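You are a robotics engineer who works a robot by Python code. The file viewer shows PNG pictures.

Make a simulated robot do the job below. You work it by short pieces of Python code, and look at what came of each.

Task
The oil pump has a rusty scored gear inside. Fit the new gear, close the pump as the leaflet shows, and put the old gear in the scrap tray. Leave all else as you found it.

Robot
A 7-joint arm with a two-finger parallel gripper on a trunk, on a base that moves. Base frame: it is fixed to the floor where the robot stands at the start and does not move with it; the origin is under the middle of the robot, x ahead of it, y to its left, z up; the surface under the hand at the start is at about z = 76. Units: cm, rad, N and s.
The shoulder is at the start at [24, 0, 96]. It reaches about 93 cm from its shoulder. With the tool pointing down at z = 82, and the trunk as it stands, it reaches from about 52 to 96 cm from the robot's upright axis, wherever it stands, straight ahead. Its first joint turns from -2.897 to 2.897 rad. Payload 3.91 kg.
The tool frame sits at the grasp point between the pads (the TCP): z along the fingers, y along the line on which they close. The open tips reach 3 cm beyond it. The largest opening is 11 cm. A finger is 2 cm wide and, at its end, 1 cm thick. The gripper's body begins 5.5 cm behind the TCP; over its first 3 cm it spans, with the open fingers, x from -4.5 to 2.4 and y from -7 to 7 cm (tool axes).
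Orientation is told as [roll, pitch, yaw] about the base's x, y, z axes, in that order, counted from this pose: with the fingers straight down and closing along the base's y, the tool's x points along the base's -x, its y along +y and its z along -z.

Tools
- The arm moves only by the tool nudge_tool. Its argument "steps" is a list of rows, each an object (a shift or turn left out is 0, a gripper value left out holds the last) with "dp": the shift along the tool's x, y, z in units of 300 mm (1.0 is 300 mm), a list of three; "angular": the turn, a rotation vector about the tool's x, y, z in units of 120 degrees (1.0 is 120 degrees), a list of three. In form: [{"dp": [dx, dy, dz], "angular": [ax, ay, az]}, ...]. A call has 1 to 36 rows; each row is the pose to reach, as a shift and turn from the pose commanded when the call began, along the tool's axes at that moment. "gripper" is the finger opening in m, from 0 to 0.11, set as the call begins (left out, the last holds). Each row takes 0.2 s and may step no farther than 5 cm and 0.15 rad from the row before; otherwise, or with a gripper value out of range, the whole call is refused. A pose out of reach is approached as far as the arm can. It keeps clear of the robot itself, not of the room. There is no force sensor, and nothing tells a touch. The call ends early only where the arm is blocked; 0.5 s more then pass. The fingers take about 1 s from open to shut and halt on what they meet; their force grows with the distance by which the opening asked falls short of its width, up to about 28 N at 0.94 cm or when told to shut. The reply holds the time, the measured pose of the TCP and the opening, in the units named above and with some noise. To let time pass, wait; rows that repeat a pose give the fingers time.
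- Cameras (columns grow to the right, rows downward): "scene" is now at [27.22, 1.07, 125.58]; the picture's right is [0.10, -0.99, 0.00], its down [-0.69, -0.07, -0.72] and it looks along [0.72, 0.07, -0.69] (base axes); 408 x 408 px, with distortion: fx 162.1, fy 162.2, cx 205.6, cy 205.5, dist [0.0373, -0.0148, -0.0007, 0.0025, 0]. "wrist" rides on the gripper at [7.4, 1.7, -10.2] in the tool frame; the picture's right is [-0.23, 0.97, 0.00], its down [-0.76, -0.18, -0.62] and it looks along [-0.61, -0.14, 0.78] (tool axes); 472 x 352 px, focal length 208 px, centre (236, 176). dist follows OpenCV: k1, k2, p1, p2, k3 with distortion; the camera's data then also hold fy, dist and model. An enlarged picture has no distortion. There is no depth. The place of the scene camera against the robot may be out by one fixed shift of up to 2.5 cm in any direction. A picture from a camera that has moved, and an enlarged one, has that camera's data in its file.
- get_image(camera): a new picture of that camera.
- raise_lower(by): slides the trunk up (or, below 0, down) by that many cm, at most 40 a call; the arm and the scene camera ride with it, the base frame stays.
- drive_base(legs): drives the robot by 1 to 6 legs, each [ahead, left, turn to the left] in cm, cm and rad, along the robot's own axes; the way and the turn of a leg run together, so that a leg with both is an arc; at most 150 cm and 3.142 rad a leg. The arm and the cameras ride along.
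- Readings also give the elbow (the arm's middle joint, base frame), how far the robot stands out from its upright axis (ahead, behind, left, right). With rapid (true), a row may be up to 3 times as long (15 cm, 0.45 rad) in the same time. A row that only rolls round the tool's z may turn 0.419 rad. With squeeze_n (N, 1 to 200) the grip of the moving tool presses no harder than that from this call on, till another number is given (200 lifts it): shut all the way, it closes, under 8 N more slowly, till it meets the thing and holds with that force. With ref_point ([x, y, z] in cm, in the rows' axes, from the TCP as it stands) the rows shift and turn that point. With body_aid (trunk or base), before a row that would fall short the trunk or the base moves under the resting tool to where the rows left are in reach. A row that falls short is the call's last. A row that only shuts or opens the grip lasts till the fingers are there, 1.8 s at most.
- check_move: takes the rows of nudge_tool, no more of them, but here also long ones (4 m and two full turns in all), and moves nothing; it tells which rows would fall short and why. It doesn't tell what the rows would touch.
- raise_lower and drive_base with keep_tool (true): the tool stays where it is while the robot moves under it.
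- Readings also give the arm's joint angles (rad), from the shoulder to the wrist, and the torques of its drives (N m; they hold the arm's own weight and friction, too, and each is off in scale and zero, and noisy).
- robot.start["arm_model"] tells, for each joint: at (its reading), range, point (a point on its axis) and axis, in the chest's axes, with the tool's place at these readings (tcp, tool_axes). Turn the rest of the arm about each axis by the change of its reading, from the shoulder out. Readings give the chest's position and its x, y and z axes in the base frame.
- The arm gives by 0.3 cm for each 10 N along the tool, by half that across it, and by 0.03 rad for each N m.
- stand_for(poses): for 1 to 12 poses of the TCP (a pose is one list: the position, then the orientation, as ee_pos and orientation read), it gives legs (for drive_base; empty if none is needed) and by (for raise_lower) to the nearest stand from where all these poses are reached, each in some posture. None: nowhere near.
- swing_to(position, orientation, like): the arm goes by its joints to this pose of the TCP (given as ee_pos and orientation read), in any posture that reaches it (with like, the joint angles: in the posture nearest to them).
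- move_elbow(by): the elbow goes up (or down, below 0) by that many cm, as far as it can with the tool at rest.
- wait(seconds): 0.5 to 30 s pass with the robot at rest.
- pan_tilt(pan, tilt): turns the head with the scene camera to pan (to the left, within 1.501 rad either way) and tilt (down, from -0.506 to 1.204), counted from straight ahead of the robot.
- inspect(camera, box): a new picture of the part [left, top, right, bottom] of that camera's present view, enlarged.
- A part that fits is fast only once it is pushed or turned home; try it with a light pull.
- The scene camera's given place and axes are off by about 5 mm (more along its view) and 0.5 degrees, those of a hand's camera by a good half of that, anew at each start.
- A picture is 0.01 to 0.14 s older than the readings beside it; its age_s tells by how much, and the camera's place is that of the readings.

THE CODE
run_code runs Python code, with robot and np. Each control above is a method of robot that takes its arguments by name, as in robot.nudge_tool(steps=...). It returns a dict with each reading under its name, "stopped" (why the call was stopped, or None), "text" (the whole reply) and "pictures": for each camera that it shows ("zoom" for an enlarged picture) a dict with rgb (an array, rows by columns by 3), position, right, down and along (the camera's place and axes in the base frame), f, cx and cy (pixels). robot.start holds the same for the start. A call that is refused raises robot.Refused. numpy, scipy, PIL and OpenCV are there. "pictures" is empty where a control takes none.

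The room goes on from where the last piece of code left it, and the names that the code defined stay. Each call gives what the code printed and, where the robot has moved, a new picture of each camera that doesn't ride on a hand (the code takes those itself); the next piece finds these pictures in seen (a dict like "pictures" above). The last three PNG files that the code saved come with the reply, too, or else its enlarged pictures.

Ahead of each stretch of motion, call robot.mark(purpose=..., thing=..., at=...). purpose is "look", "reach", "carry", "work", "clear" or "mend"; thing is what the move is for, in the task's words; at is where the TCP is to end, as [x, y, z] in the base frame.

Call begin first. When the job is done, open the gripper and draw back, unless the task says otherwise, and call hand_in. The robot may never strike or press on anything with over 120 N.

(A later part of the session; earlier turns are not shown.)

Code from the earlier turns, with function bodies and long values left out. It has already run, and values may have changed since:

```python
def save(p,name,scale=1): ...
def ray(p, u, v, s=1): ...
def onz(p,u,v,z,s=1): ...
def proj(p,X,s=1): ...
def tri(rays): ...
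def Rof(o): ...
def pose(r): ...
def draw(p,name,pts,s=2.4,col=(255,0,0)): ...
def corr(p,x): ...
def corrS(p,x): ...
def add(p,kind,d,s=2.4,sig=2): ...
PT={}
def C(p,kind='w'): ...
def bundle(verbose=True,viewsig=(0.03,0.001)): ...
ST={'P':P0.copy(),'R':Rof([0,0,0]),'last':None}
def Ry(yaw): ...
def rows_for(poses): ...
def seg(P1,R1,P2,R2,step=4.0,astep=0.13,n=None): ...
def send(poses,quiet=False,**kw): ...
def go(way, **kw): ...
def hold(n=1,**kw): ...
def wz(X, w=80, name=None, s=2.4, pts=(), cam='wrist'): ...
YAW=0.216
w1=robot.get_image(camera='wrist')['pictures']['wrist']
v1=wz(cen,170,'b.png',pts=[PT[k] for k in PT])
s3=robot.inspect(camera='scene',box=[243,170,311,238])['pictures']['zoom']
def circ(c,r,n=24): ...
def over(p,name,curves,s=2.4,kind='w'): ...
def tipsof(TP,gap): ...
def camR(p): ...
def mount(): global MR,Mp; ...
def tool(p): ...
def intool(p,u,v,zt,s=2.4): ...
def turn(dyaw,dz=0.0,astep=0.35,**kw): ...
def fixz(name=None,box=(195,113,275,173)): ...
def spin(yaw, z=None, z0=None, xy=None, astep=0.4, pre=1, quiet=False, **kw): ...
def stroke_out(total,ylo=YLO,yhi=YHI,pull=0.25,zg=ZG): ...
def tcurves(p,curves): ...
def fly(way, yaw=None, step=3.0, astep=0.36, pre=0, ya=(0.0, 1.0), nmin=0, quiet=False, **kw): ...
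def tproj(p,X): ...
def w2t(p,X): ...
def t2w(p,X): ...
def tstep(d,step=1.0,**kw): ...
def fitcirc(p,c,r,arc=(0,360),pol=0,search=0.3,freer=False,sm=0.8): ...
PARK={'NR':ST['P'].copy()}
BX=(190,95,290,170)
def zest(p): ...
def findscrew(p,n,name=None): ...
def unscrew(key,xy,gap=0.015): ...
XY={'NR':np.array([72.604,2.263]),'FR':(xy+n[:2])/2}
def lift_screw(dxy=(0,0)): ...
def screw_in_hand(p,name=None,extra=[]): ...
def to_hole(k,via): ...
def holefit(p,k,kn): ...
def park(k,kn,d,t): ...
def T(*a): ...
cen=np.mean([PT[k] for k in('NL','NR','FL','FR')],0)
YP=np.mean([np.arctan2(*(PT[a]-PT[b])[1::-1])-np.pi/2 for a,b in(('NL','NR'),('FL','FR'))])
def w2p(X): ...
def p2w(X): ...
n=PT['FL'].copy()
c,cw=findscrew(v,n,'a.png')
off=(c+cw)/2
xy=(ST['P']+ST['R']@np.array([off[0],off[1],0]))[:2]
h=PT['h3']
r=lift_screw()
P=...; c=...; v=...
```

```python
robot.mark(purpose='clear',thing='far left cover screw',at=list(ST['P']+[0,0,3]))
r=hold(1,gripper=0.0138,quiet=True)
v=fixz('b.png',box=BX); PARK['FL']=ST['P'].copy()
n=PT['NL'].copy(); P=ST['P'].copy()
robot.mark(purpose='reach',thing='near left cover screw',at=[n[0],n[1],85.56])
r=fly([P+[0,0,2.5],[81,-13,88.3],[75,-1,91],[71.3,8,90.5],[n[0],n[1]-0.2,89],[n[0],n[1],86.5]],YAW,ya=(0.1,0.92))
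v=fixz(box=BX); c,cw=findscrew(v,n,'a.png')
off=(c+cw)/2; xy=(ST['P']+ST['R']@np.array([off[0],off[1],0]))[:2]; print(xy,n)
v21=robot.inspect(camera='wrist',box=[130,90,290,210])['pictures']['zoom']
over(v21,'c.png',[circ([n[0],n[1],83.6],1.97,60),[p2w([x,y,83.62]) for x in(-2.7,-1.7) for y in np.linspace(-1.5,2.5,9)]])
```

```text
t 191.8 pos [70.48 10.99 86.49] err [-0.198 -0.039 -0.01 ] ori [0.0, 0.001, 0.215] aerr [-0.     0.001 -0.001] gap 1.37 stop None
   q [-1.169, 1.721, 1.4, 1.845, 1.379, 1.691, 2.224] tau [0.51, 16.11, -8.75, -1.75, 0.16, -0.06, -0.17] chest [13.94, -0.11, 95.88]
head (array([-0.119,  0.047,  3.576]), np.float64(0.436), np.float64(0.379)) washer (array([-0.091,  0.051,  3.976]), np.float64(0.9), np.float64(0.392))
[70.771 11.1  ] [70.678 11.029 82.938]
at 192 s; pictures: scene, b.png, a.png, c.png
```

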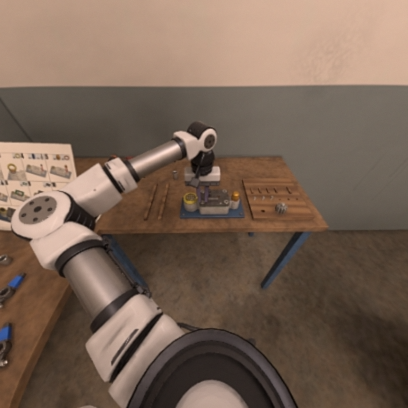

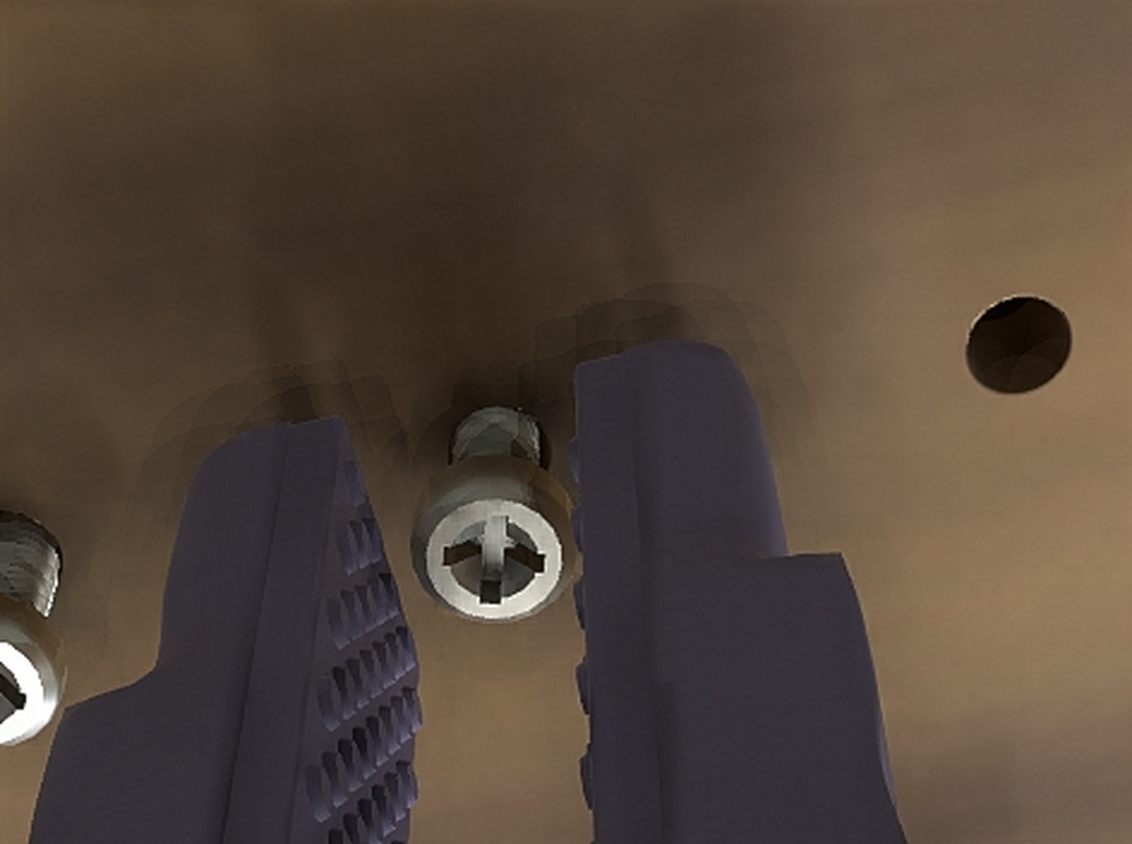

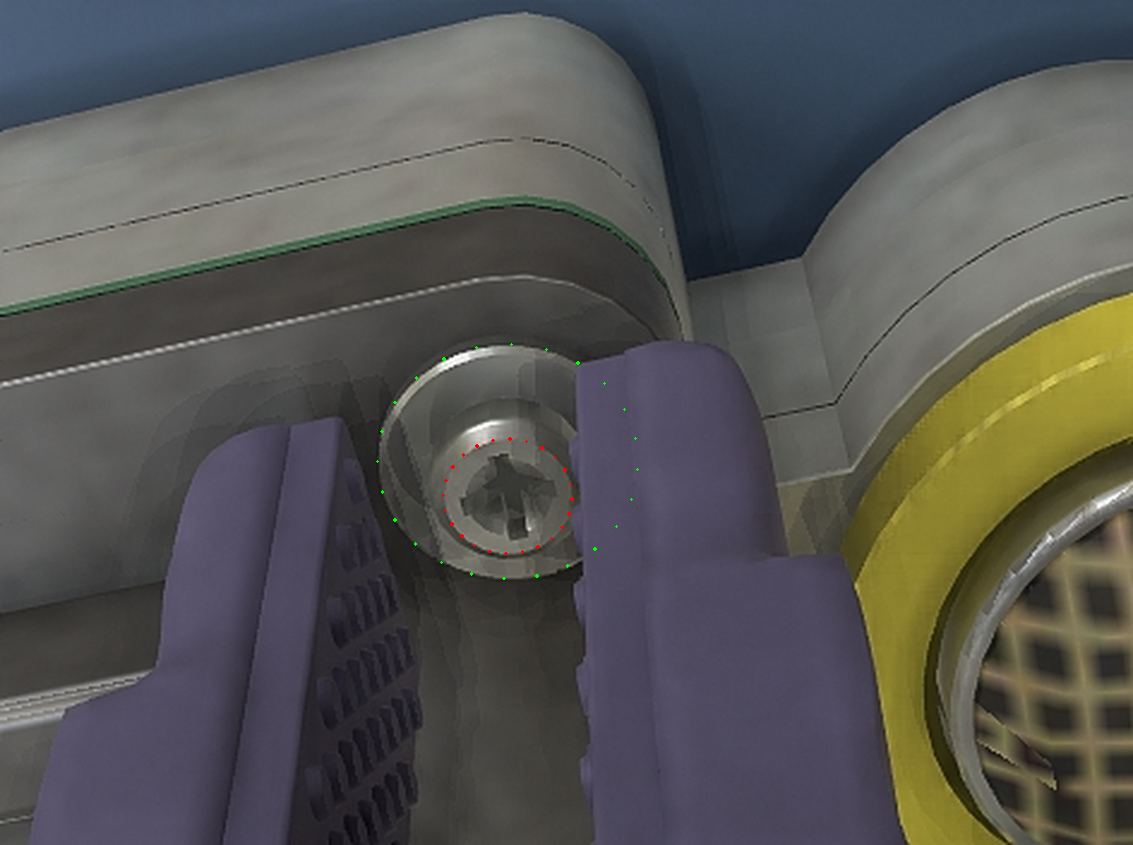

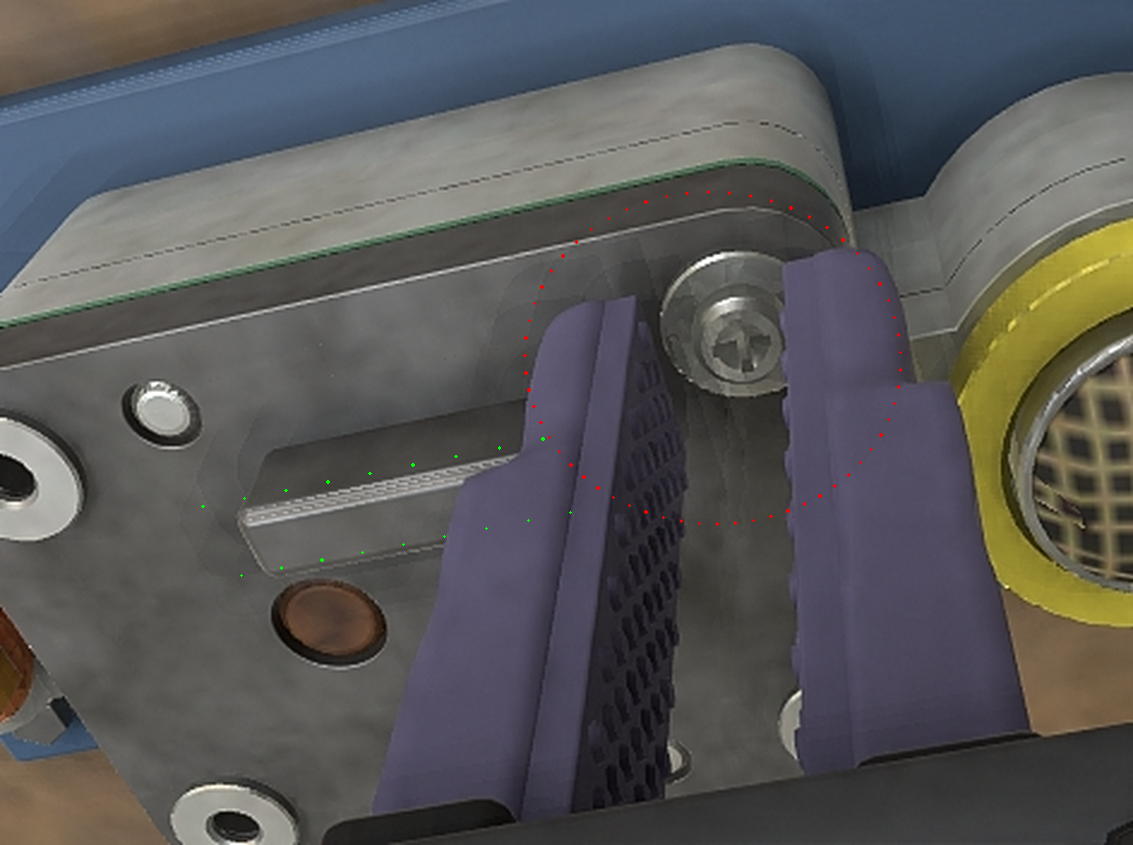

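```python
YLO,YHI=-0.4,5.2
XY['NL']=np.array([70.72,11.08])
tot=unscrew('near left',XY['NL'],gap=0.0135)
```

```text
t 192.5 pos [70.67 11.02 85.48] err [-0.05 -0.06 -0.08] ori [0.0, 0.0, 0.217] aerr [0.    0.    0.001] gap 1.37 stop None
   q [-1.169, 1.71, 1.414, 1.848, 1.393, 1.681, 2.224] tau [-0.04, 14.16, -6.95, -1.63, 0.29, -0.27, -0.05] chest [13.93, -0.11, 95.89]
first [70.6, 11.08, 85.67] 0.97 [2.15, 14.82, -8.54, -3.15, 0.09, -1.58, -0.04] -2.707
turns 1.68 e -0.00 [70.6, 11.08, 85.7] 0.94 [0.03, 13.51, -7.44, -3.09, -0.03, -0.26, -0.04] 2.84 -2.709
turns 2.58 e -0.09 [70.65, 11.03, 85.69] 0.96 [0.34, 14.95, -9.39, -3.73, 0.19, -0.09, -0.12] 2.84 -2.69
turns 3.47 e -0.11 [70.67, 11.05, 85.74] 0.97 [2.55, 14.67, -8.12, -3.66, -0.26, -0.9, -0.14] 2.831 -2.697
turns 4.36 e 0.02 [70.71, 10.99, 85.94] 0.92 [0.1, 14.9, -8.4, -2.93, 0.02, -0.3, -0.14] 2.84 -2.698
turns 5.25 e -0.06 [70.67, 10.94, 86.14] 0.96 [0.56, 14.96, -8.31, -3.78, 0.07, -0.08, -0.07] 2.841 -2.7
at 234 s; pictures: scene, a.png, b.png, c.png
```

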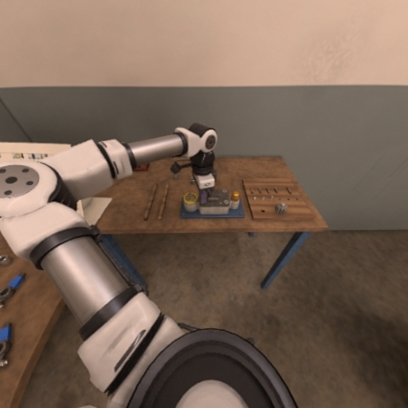

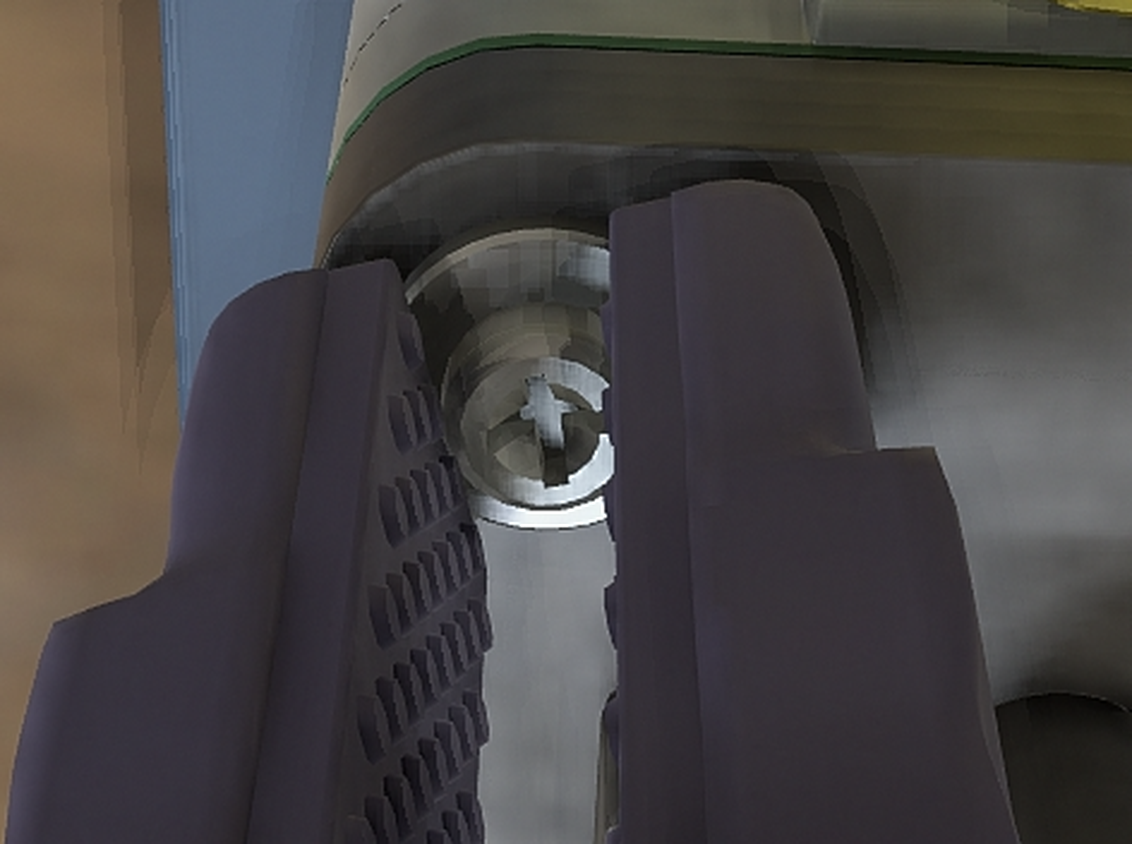

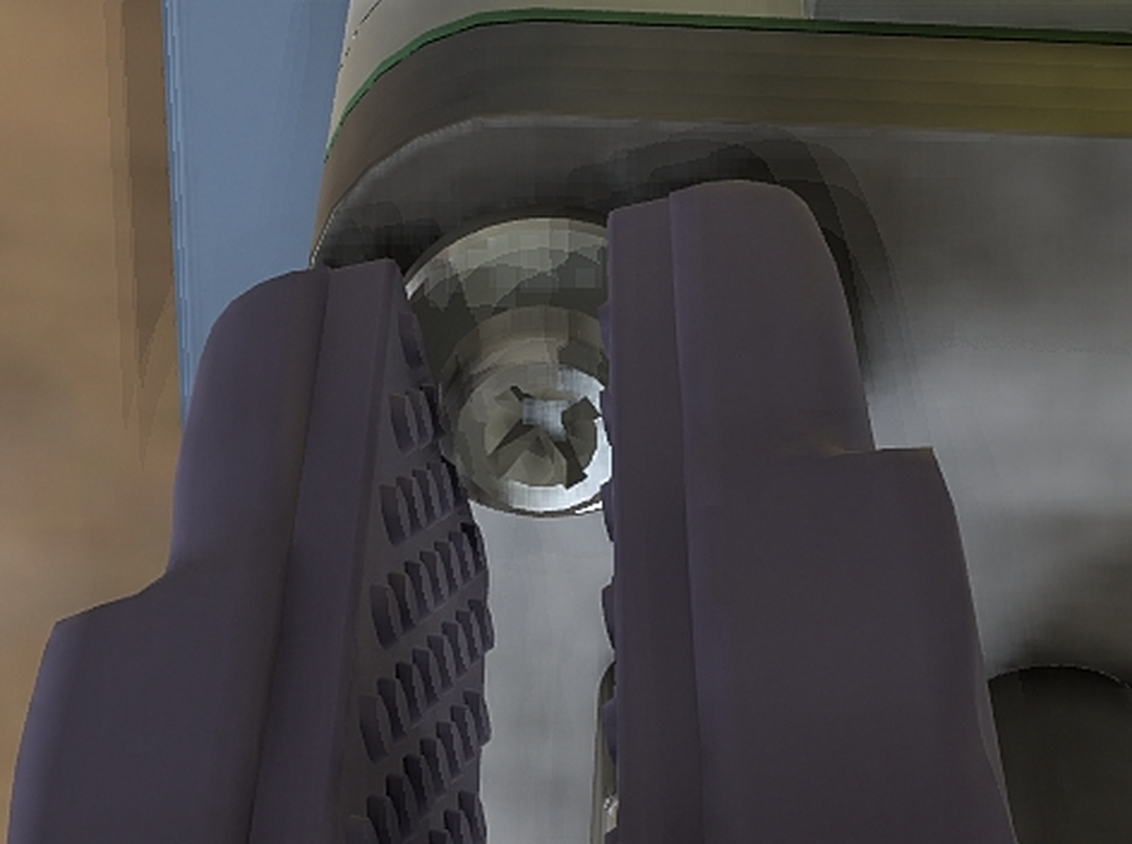

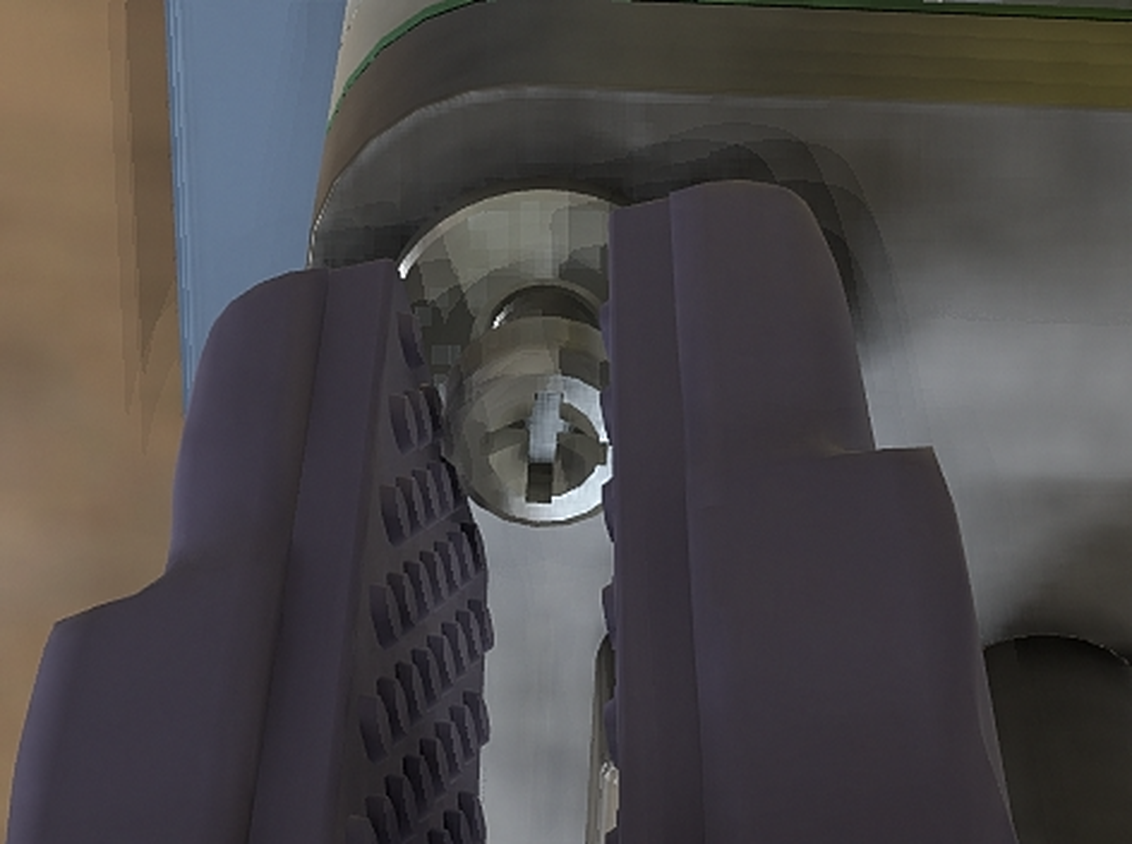

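```python
h=PT['h4']
robot.mark(purpose='carry',thing='near left cover screw',at=[h[0],h[1],81.7])
r=lift_screw()
v22=fixz('c.png',box=BX)
if abs(r['ee_pos'][2]-ST['P'][2])<0.25 and r['finger_gap']>0.85:
    P=ST['P'].copy(); to_hole('h4',[P+[0.0,-0.5,1.8],[72.5,3,91.6],[80,-11,90.3]])
    v=fixz(box=BX); d=holefit(v,'h4','h5'); c,t=screw_in_hand(v)
    if np.hypot(*(d-t)[:2])<0.4: ok=park('h4','h5',d,t)
    else: over(v,'a.png',tcurves(v,[circ(d,0.347),circ(t,0.29)]))
```

```text
t 235.7 pos [70.69 11.09 88.65] err [-0.03  0.01  0.05] ori [-0.001, 0.002, -1.087] aerr [ 0.001  0.002 -0.004] gap 0.96 stop None
   q [-1.189, 1.963, 1.531, 1.819, 1.18, 1.515, -2.681] tau [0.68, 15.74, -8.49, -3.96, 0.08, 0.0, -0.12] chest [14.04, -0.01, 95.98]
t 239.8 pos [ 83.71 -19.74  83.17] err [ 0.036  0.034 -0.03 ] ori [0.0, -0.003, -2.927] aerr [-0.001  0.003 -0.001] gap 0.96 stop None
   q [-0.286, 1.733, 1.592, 1.201, 1.41, 1.613, -1.129] tau [1.03, 20.59, -7.66, -1.9, 0.13, -0.02, -0.12] chest [14.03, -0.02, 96.07]
next hole (array([-0.017,  3.458,  5.677]), np.float64(0.444), np.float64(0.74)) -> hole [-0.016 -0.136  5.676]
head (array([-0.01 , -0.028,  2.56 ]), np.float64(0.436), np.float64(0.553)) tip (array([ 0.066, -0.008,  5.1  ]), np.float64(0.29), np.float64(0.676))
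next hole (array([-0.019,  3.487,  5.342]), np.float64(0.444), np.float64(0.74)) -> hole [-0.018 -0.108  5.341]
left [-0.059 -0.105]
t 241.7 pos [ 83.49 -19.51  81.66] err [-0.047  0.095 -0.06 ] ori [0.0, -0.005, -2.926] aerr [-0.001  0.005 -0.   ] gap 0.96 stop None
   q [-0.295, 1.714, 1.604, 1.222, 1.422, 1.592, -1.14] tau [-0.33, 20.88, -7.92, -1.31, 0.14, -0.18, -0.06] chest [14.03, -0.02, 96.07]
head (array([-0.01 , -0.028,  2.56 ]), np.float64(0.436), np.float64(0.554))
at 242 s; pictures: scene, c.png, a.png, b.png
```

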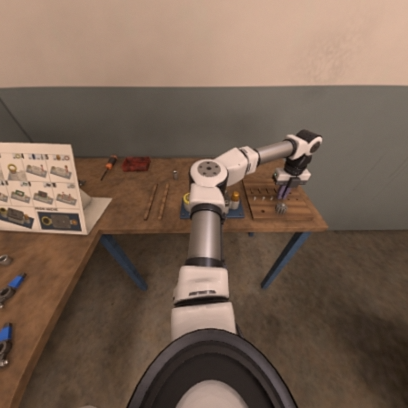

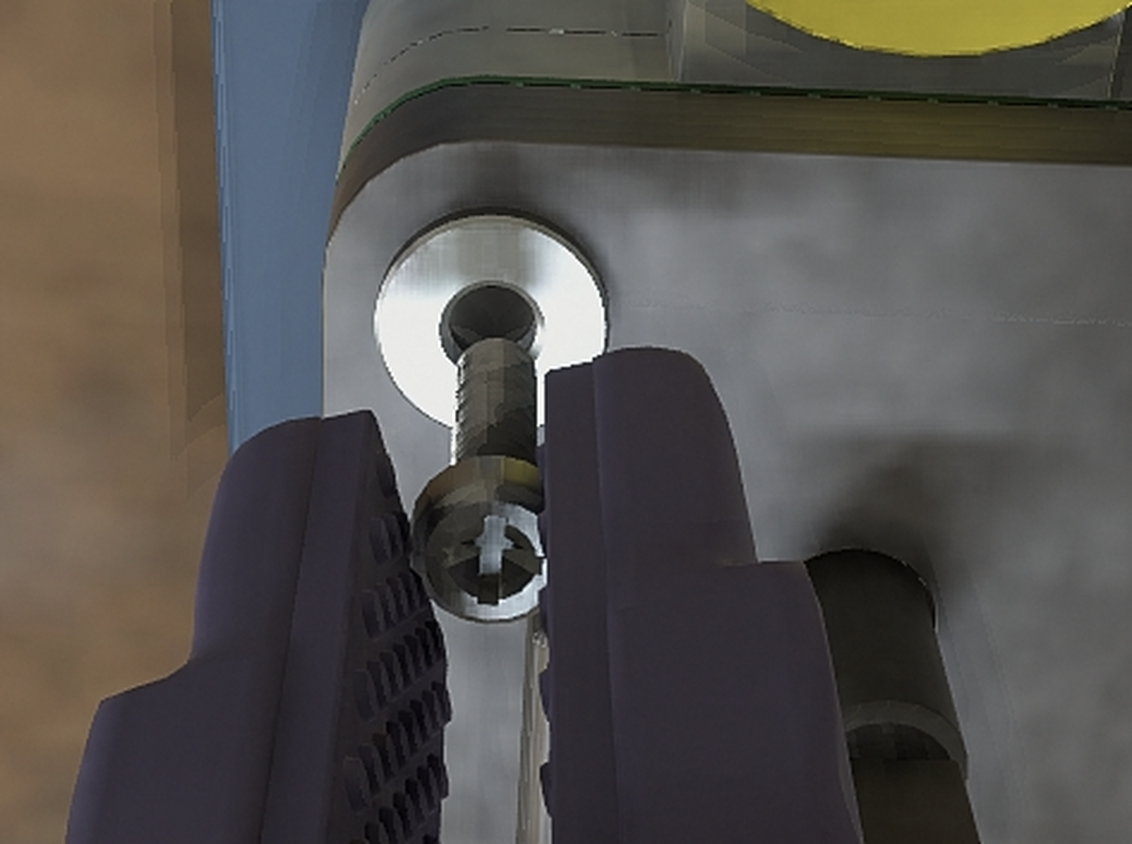

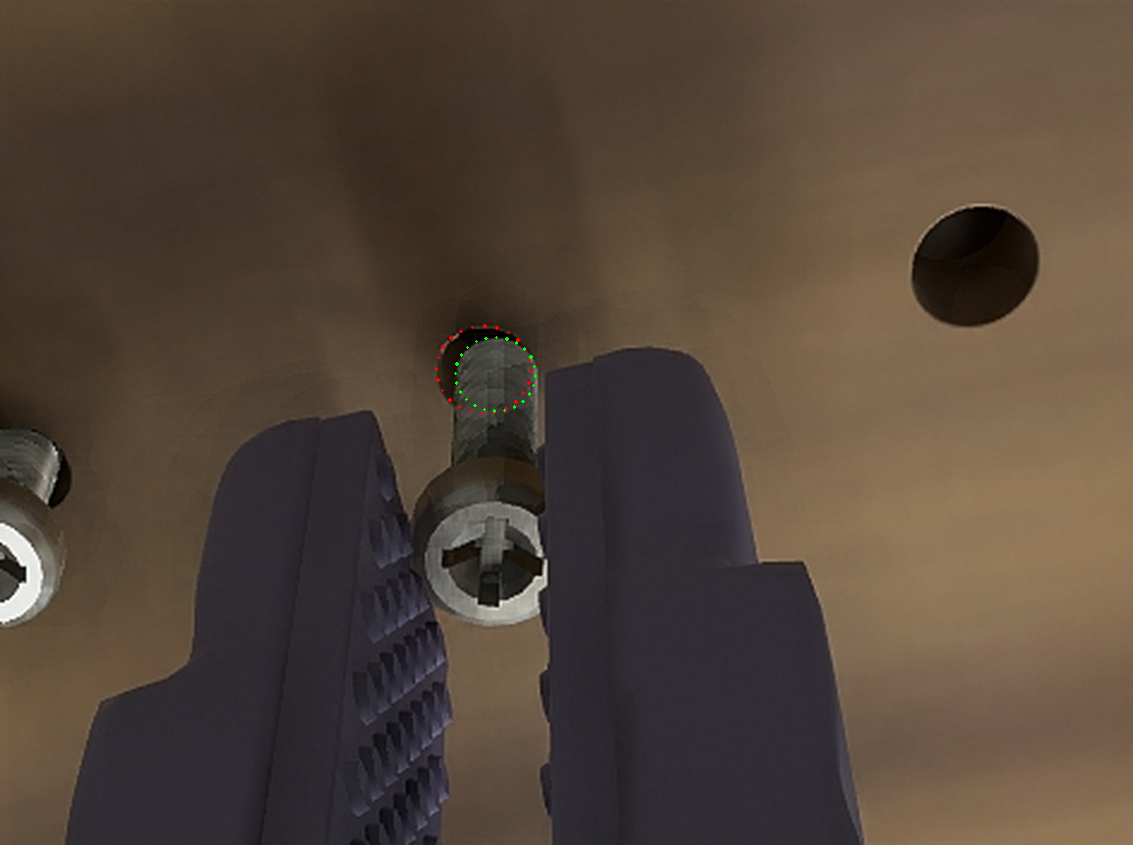

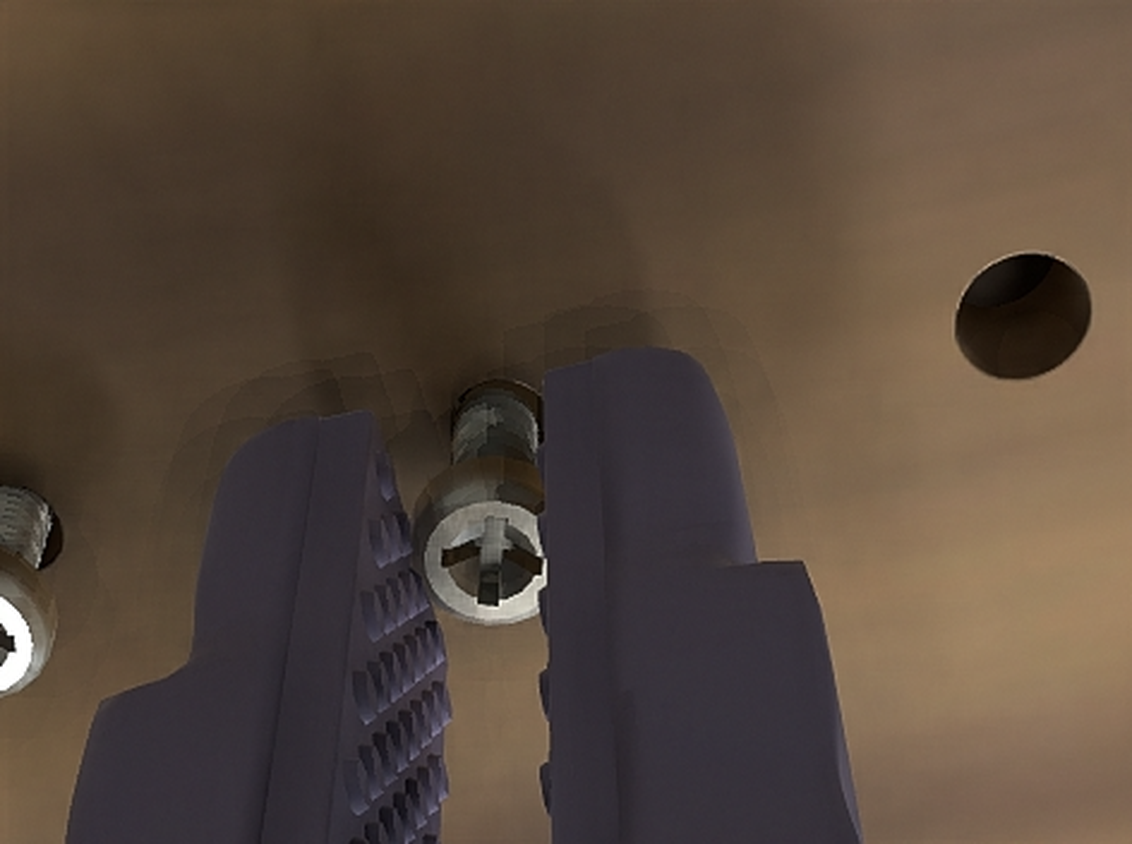

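```python
sr=robot.inspect(camera='scene',box=[125,170,193,238])['pictures']['zoom']; save(sr,'a.png',2.4)
st=robot.inspect(camera='scene',box=[112,140,162,190])['pictures']['zoom']; save(st,'b.png',2.4)
def rect(hx,hy,z,c=(0,0),n=14): return [p2w([c[0]+x,c[1]+y,z]) for x in(-hx,hx) for y in np.linspace(-hy,hy,n)]+[p2w([c[0]+x,c[1]+y,z]) for y in(-hy,hy) for x in np.linspace(-hx,hx,n)]
over(v1,'c.png',[rect(4.3,5.7,82.38),rect(4.3,5.7,81.38)])
```

```text
at 242 s; pictures: a.png, b.png, c.png
```

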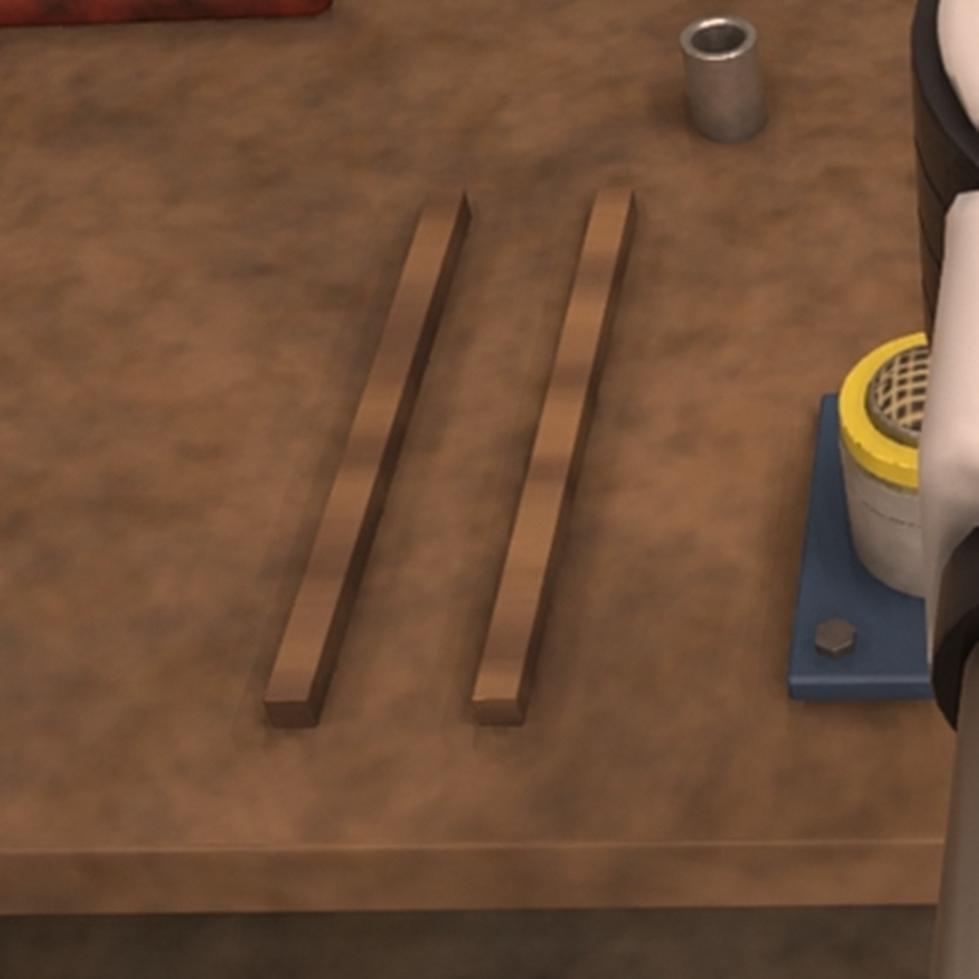

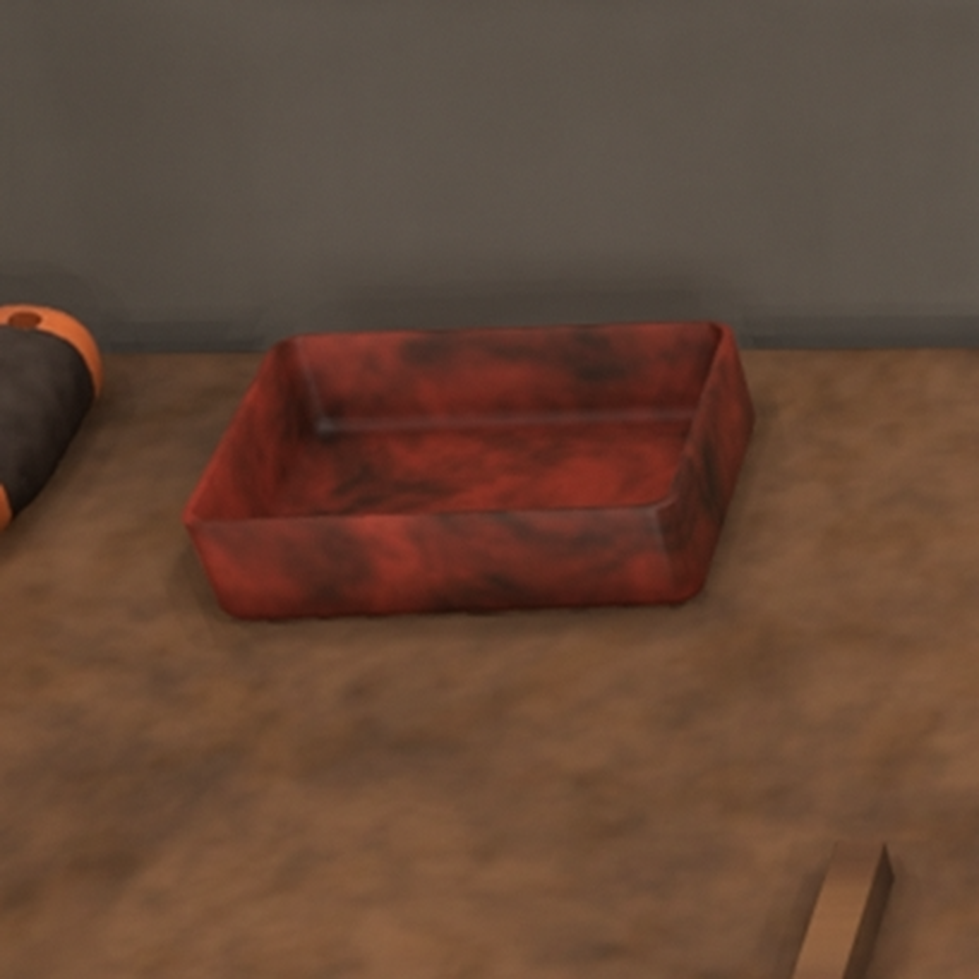

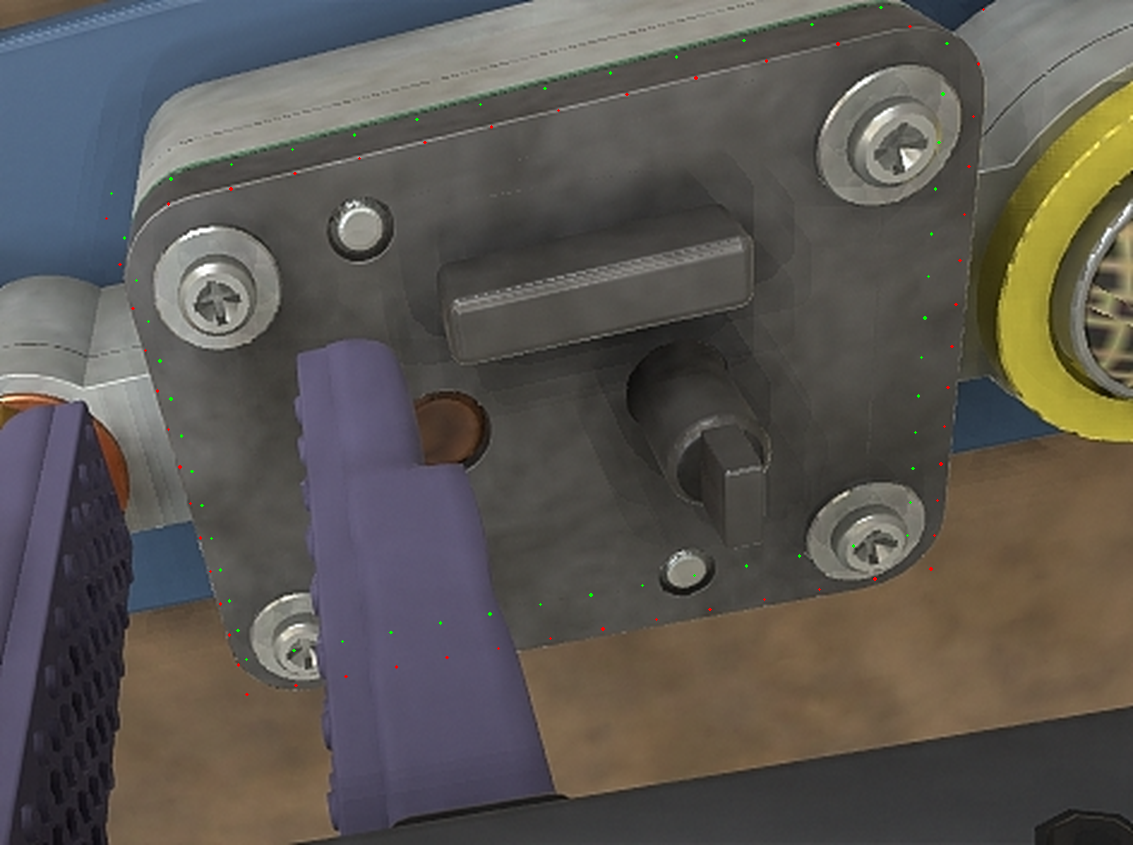

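```python
def vheight(p,top,bot,zt,kind='s'):
    q=C(p,kind); X=onz(q,*top,zt,2.4); o,d=ray(q,*bot,2.4); t=((X-o)[:2]@d[:2])/(d[:2]@d[:2]); return X,(o+d*t)[2]
print('board',vheight(s3,(159,693),(148,727),77.515))
for zt in (77.1,77.3,77.5): print('rail',vheight(sr,(473,700),(477,724),zt),vheight(sr,(310,702),(318,726),zt))
q=C(sr,'s')
for uv in [(288,702),(495,699),(446,193),(615,190)]: X=onz(q,*uv,77.3,2.4); print(X,w2p(X))
X,e=tri([ray(q,615,190,2.4),ray(C(w1),853,361,2)]); print('rail far end',X,e,w2p(X))
q=C(st,'s')
for uv in [(225,618),(697,601),(755,420)]: X=onz(q,*uv,76.3,2.4); print('tray bottom',X,w2p(X))
for zt in (79,79.5,80): print(vheight(st,(665,505),(697,601),zt))
for uv in [(183,521),(665,505),(728,320),(283,338)]: X=onz(q,*uv,79.5,2.4); print('tray top',X,w2p(X))
```

```text
board (array([71.076, -8.888, 77.515]), np.float64(76.08227315473644))
rail (array([63.635, 27.101, 77.1  ]), np.float64(76.12961421393021)) (array([62.695, 31.33 , 77.1  ]), np.float64(76.10631924729475))
rail (array([63.488, 26.995, 77.3  ]), np.float64(76.33361692126226)) (array([62.552, 31.207, 77.3  ]), np.float64(76.31041804314651))
rail (array([63.341, 26.889, 77.5  ]), np.float64(76.5376196285943)) (array([62.408, 31.084, 77.5  ]), np.float64(76.51451683899828))
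[62.434 31.778 77.3  ] [-6.693 26.53  77.3  ]
[63.638 26.436 77.3  ] [-6.662 21.053 77.3  ]
[83.7   36.474 77.3  ] [15.086 26.557 77.3  ]
[84.991 31.068 77.3  ] [15.188 20.999 77.3  ]
rail far end [85.983 31.58  76.425] [np.float64(0.02851655353915563), np.float64(0.02851655353915214)] [16.267 21.287 76.425]
tray bottom [90.619 57.755 76.3  ] [26.406 45.859 76.3  ]
tray bottom [93.952 45.779 76.3  ] [27.094 33.447 76.3  ]
tray bottom [102.887  48.188  76.3  ] [36.338 33.884 76.3  ]
(array([94.323, 46.142, 79.   ]), np.float64(75.98345227794755))
(array([93.611, 45.663, 79.5  ]), np.float64(76.5158280684802))
(array([92.898, 45.185, 80.   ]), np.float64(77.04820385901283))
tray top [90.333 57.538 79.5  ] [26.081 45.709 79.5  ]
tray top [93.611 45.663 79.5  ] [26.736 33.407 79.5  ]
tray top [102.849  48.18   79.5  ] [36.299 33.885 79.5  ]
tray top [99.348 59.902 79.5  ] [35.393 46.084 79.5  ]
at 242 s; pictures: none, as the robot has not moved
```

```python
robot.mark(purpose='clear',thing='near left cover screw',at=list(ST['P']+[0,0,3]))
PARK['NL']=ST['P'].copy(); P=ST['P'].copy()
r=fly([P+[0,0,2.2]],pre=1,nmin=2,gripper=0.016,quiet=True)
vb=robot.inspect(camera='wrist',box=[30,40,330,264])['pictures']['zoom']; save(vb,'b.png',2.4)
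YC=YP+np.pi/2
robot.mark(purpose='reach',thing='pump cover',at=[cen[0],cen[1],84.5])
r=fly([P+[-0.5,1,5.5],[79,-7,91],[75.3,5,90.5],[cen[0],cen[1],89],[cen[0],cen[1],86.3]],YC,ya=(0.05,0.8),gripper=0.104)
vc0=robot.inspect(camera='wrist',box=[110,30,370,224])['pictures']['zoom']
over(vc0,'a.png',[rect(4.35,5.75,82.36),circ(p2w([0,-1.75,82.36]),0.7)]+[circ(p2w([x,y,82.55]),0.9) for x in(-3.1,3.1) for y in(-4.5,4.5)])
s=wz(p2w([0,0,83]),50,'c.png',cam='scene')
```

```text
t 246.8 pos [74.59  7.31 86.23] err [-0.069  0.009 -0.07 ] ori [0.001, 0.003, 1.787] aerr [-0.003  0.     0.   ] gap 10.33 stop None
   q [-1.018, 1.721, 1.428, 1.723, 1.4, 1.686, 0.63] tau [0.63, 16.58, -8.6, -2.03, 0.03, -0.13, -0.1] chest [13.99, -0.04, 96.12]
at 247 s; pictures: scene, b.png, a.png, c.png
```

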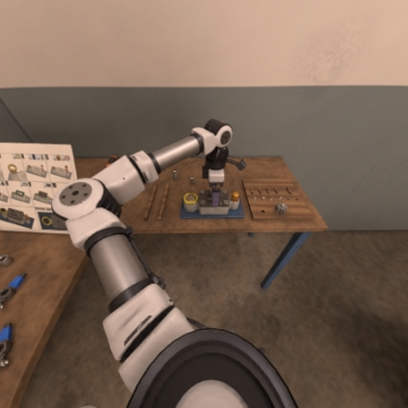

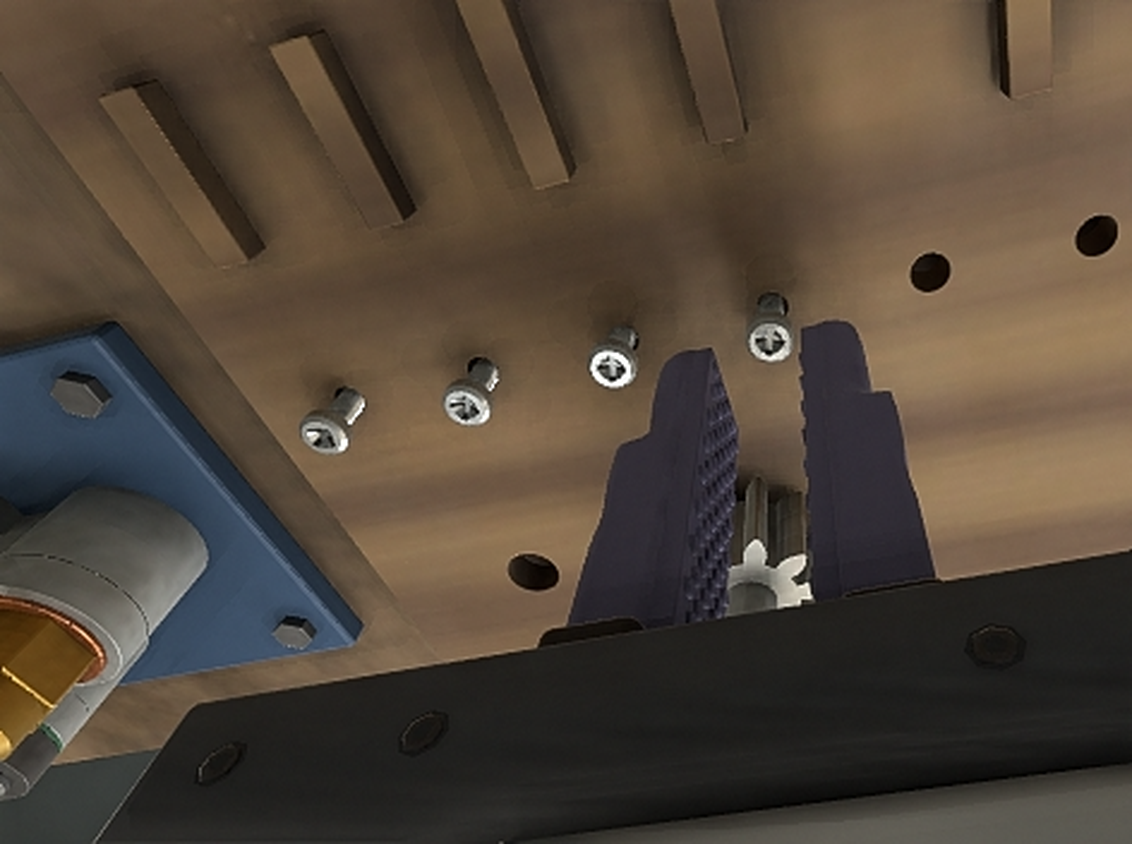

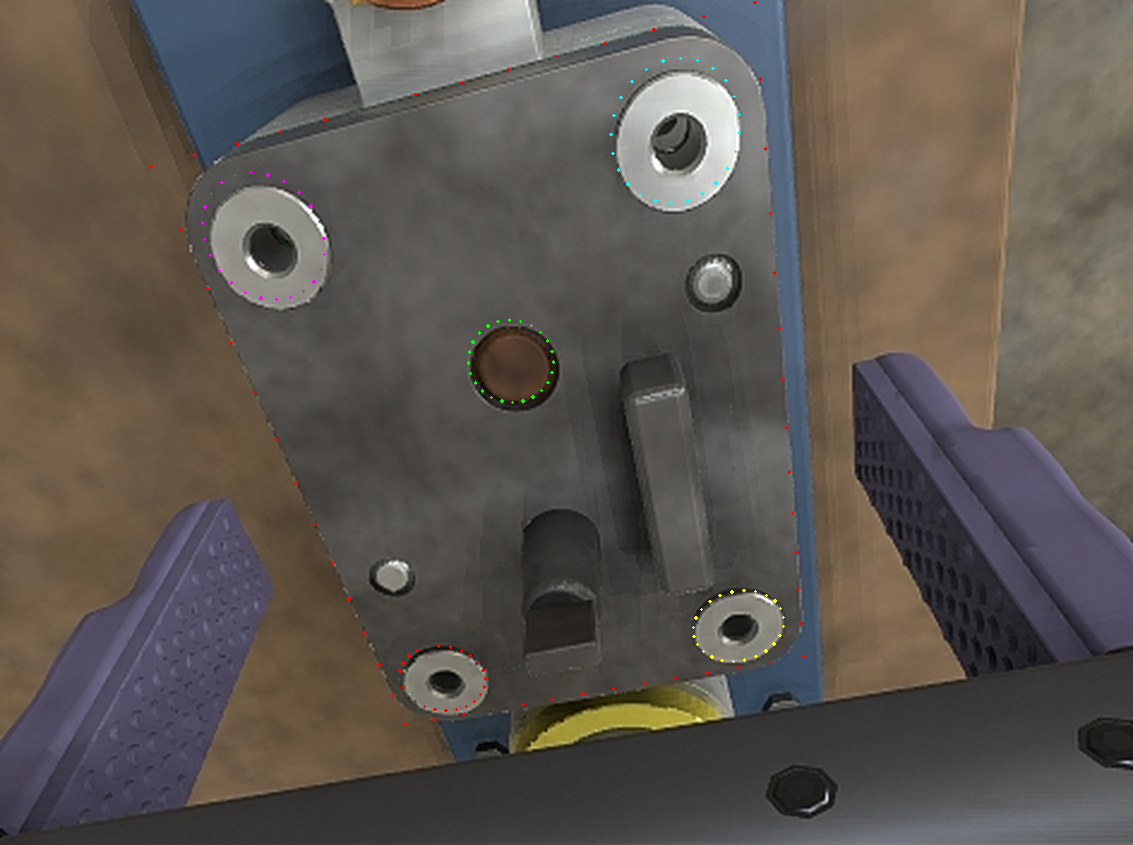

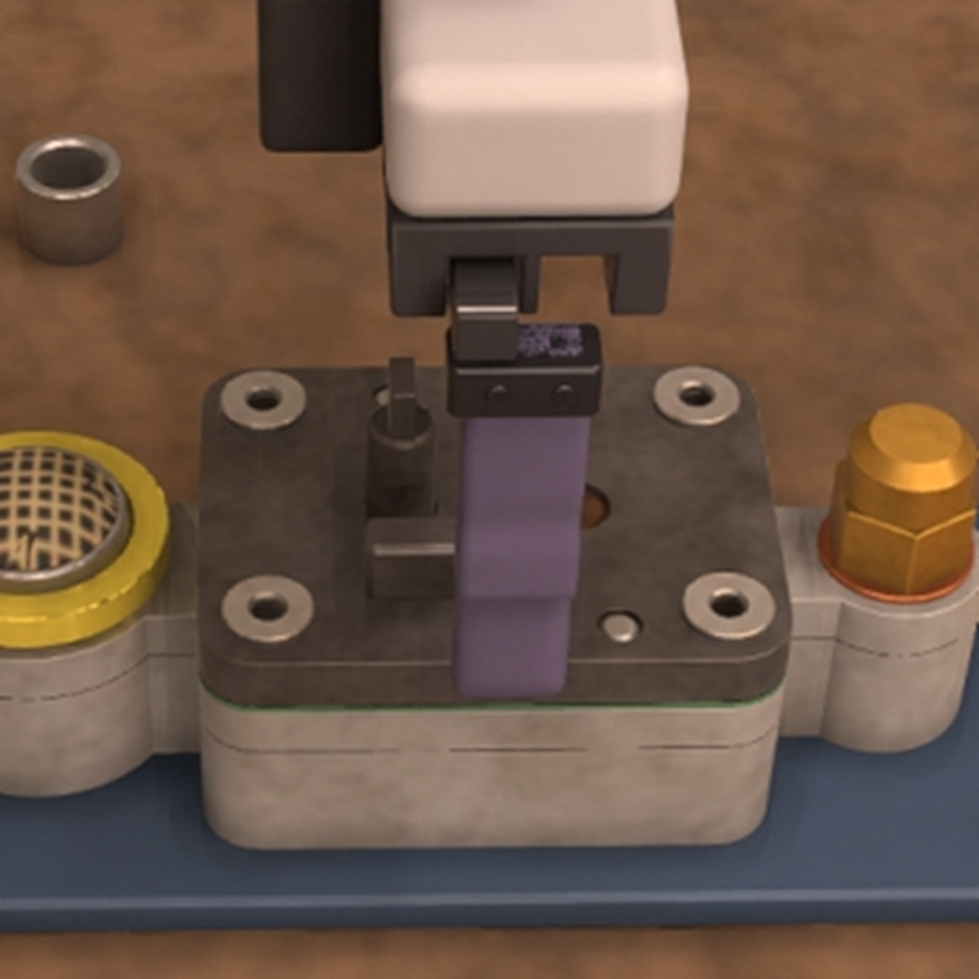

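```python
def full(): return robot.get_image(camera='wrist')['pictures']['wrist']
def big(name=None,box=(110,0,370,194)):
    z=robot.inspect(camera='wrist',box=list(box))['pictures']['zoom']
    if name: save(z,name,2.4)
    return z
r=go([([cen[0],cen[1],84.56],None,0.6)])
r=hold(1,gripper=0.0)
REF={}
def ref(k,name=None): REF[k]=dict(P=ST['P'].copy(),r=ST['last'],full=full(),a=big(name),b=big(box=(110,60,370,254)))
ref('grip','a.png'); s=wz(p2w([0,0,83]),50,'c.png',cam='scene')
robot.mark(purpose='carry',thing='pump cover',at=list(p2w([0,23.9,80.3])))
r=go([(ST['P']+[0,0,0.5],None,0.125)])
ref('up05','b.png'); s=wz(p2w([0,0,83]),50,'c.png',cam='scene')
```

```text
t 247.8 pos [74.57  7.27 84.49] err [-0.089 -0.031 -0.07 ] ori [-0.001, 0.003, 1.787] aerr [-0.003 -0.002  0.   ] gap 10.33 stop None
   q [-1.023, 1.7, 1.454, 1.74, 1.424, 1.662, 0.623] tau [-0.1, 16.42, -8.51, -1.68, 0.19, -0.15, -0.1] chest [13.99, -0.04, 96.12]
t 249.2 pos [74.58  7.23 84.55] err [-0.079 -0.071 -0.01 ] ori [-0.001, 0.003, 1.787] aerr [-0.003 -0.002  0.   ] gap 8.76 stop None
   q [-1.023, 1.7, 1.454, 1.738, 1.424, 1.66, 0.623] tau [-0.29, 16.65, -8.32, -1.19, -0.31, 0.55, -0.15] chest [14.0, -0.04, 96.12]
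t 250.1 pos [74.58  7.23 84.55] err [-0.079 -0.071 -0.51 ] ori [-0.001, 0.003, 1.787] aerr [-0.003 -0.002  0.   ] gap 8.76 stop None
   q [-1.023, 1.7, 1.454, 1.74, 1.424, 1.662, 0.623] tau [-0.4, 21.8, -14.55, -2.03, 0.07, -0.02, -0.17] chest [14.04, -0.04, 96.09]
at 250 s; pictures: scene, a.png, b.png, c.png
```

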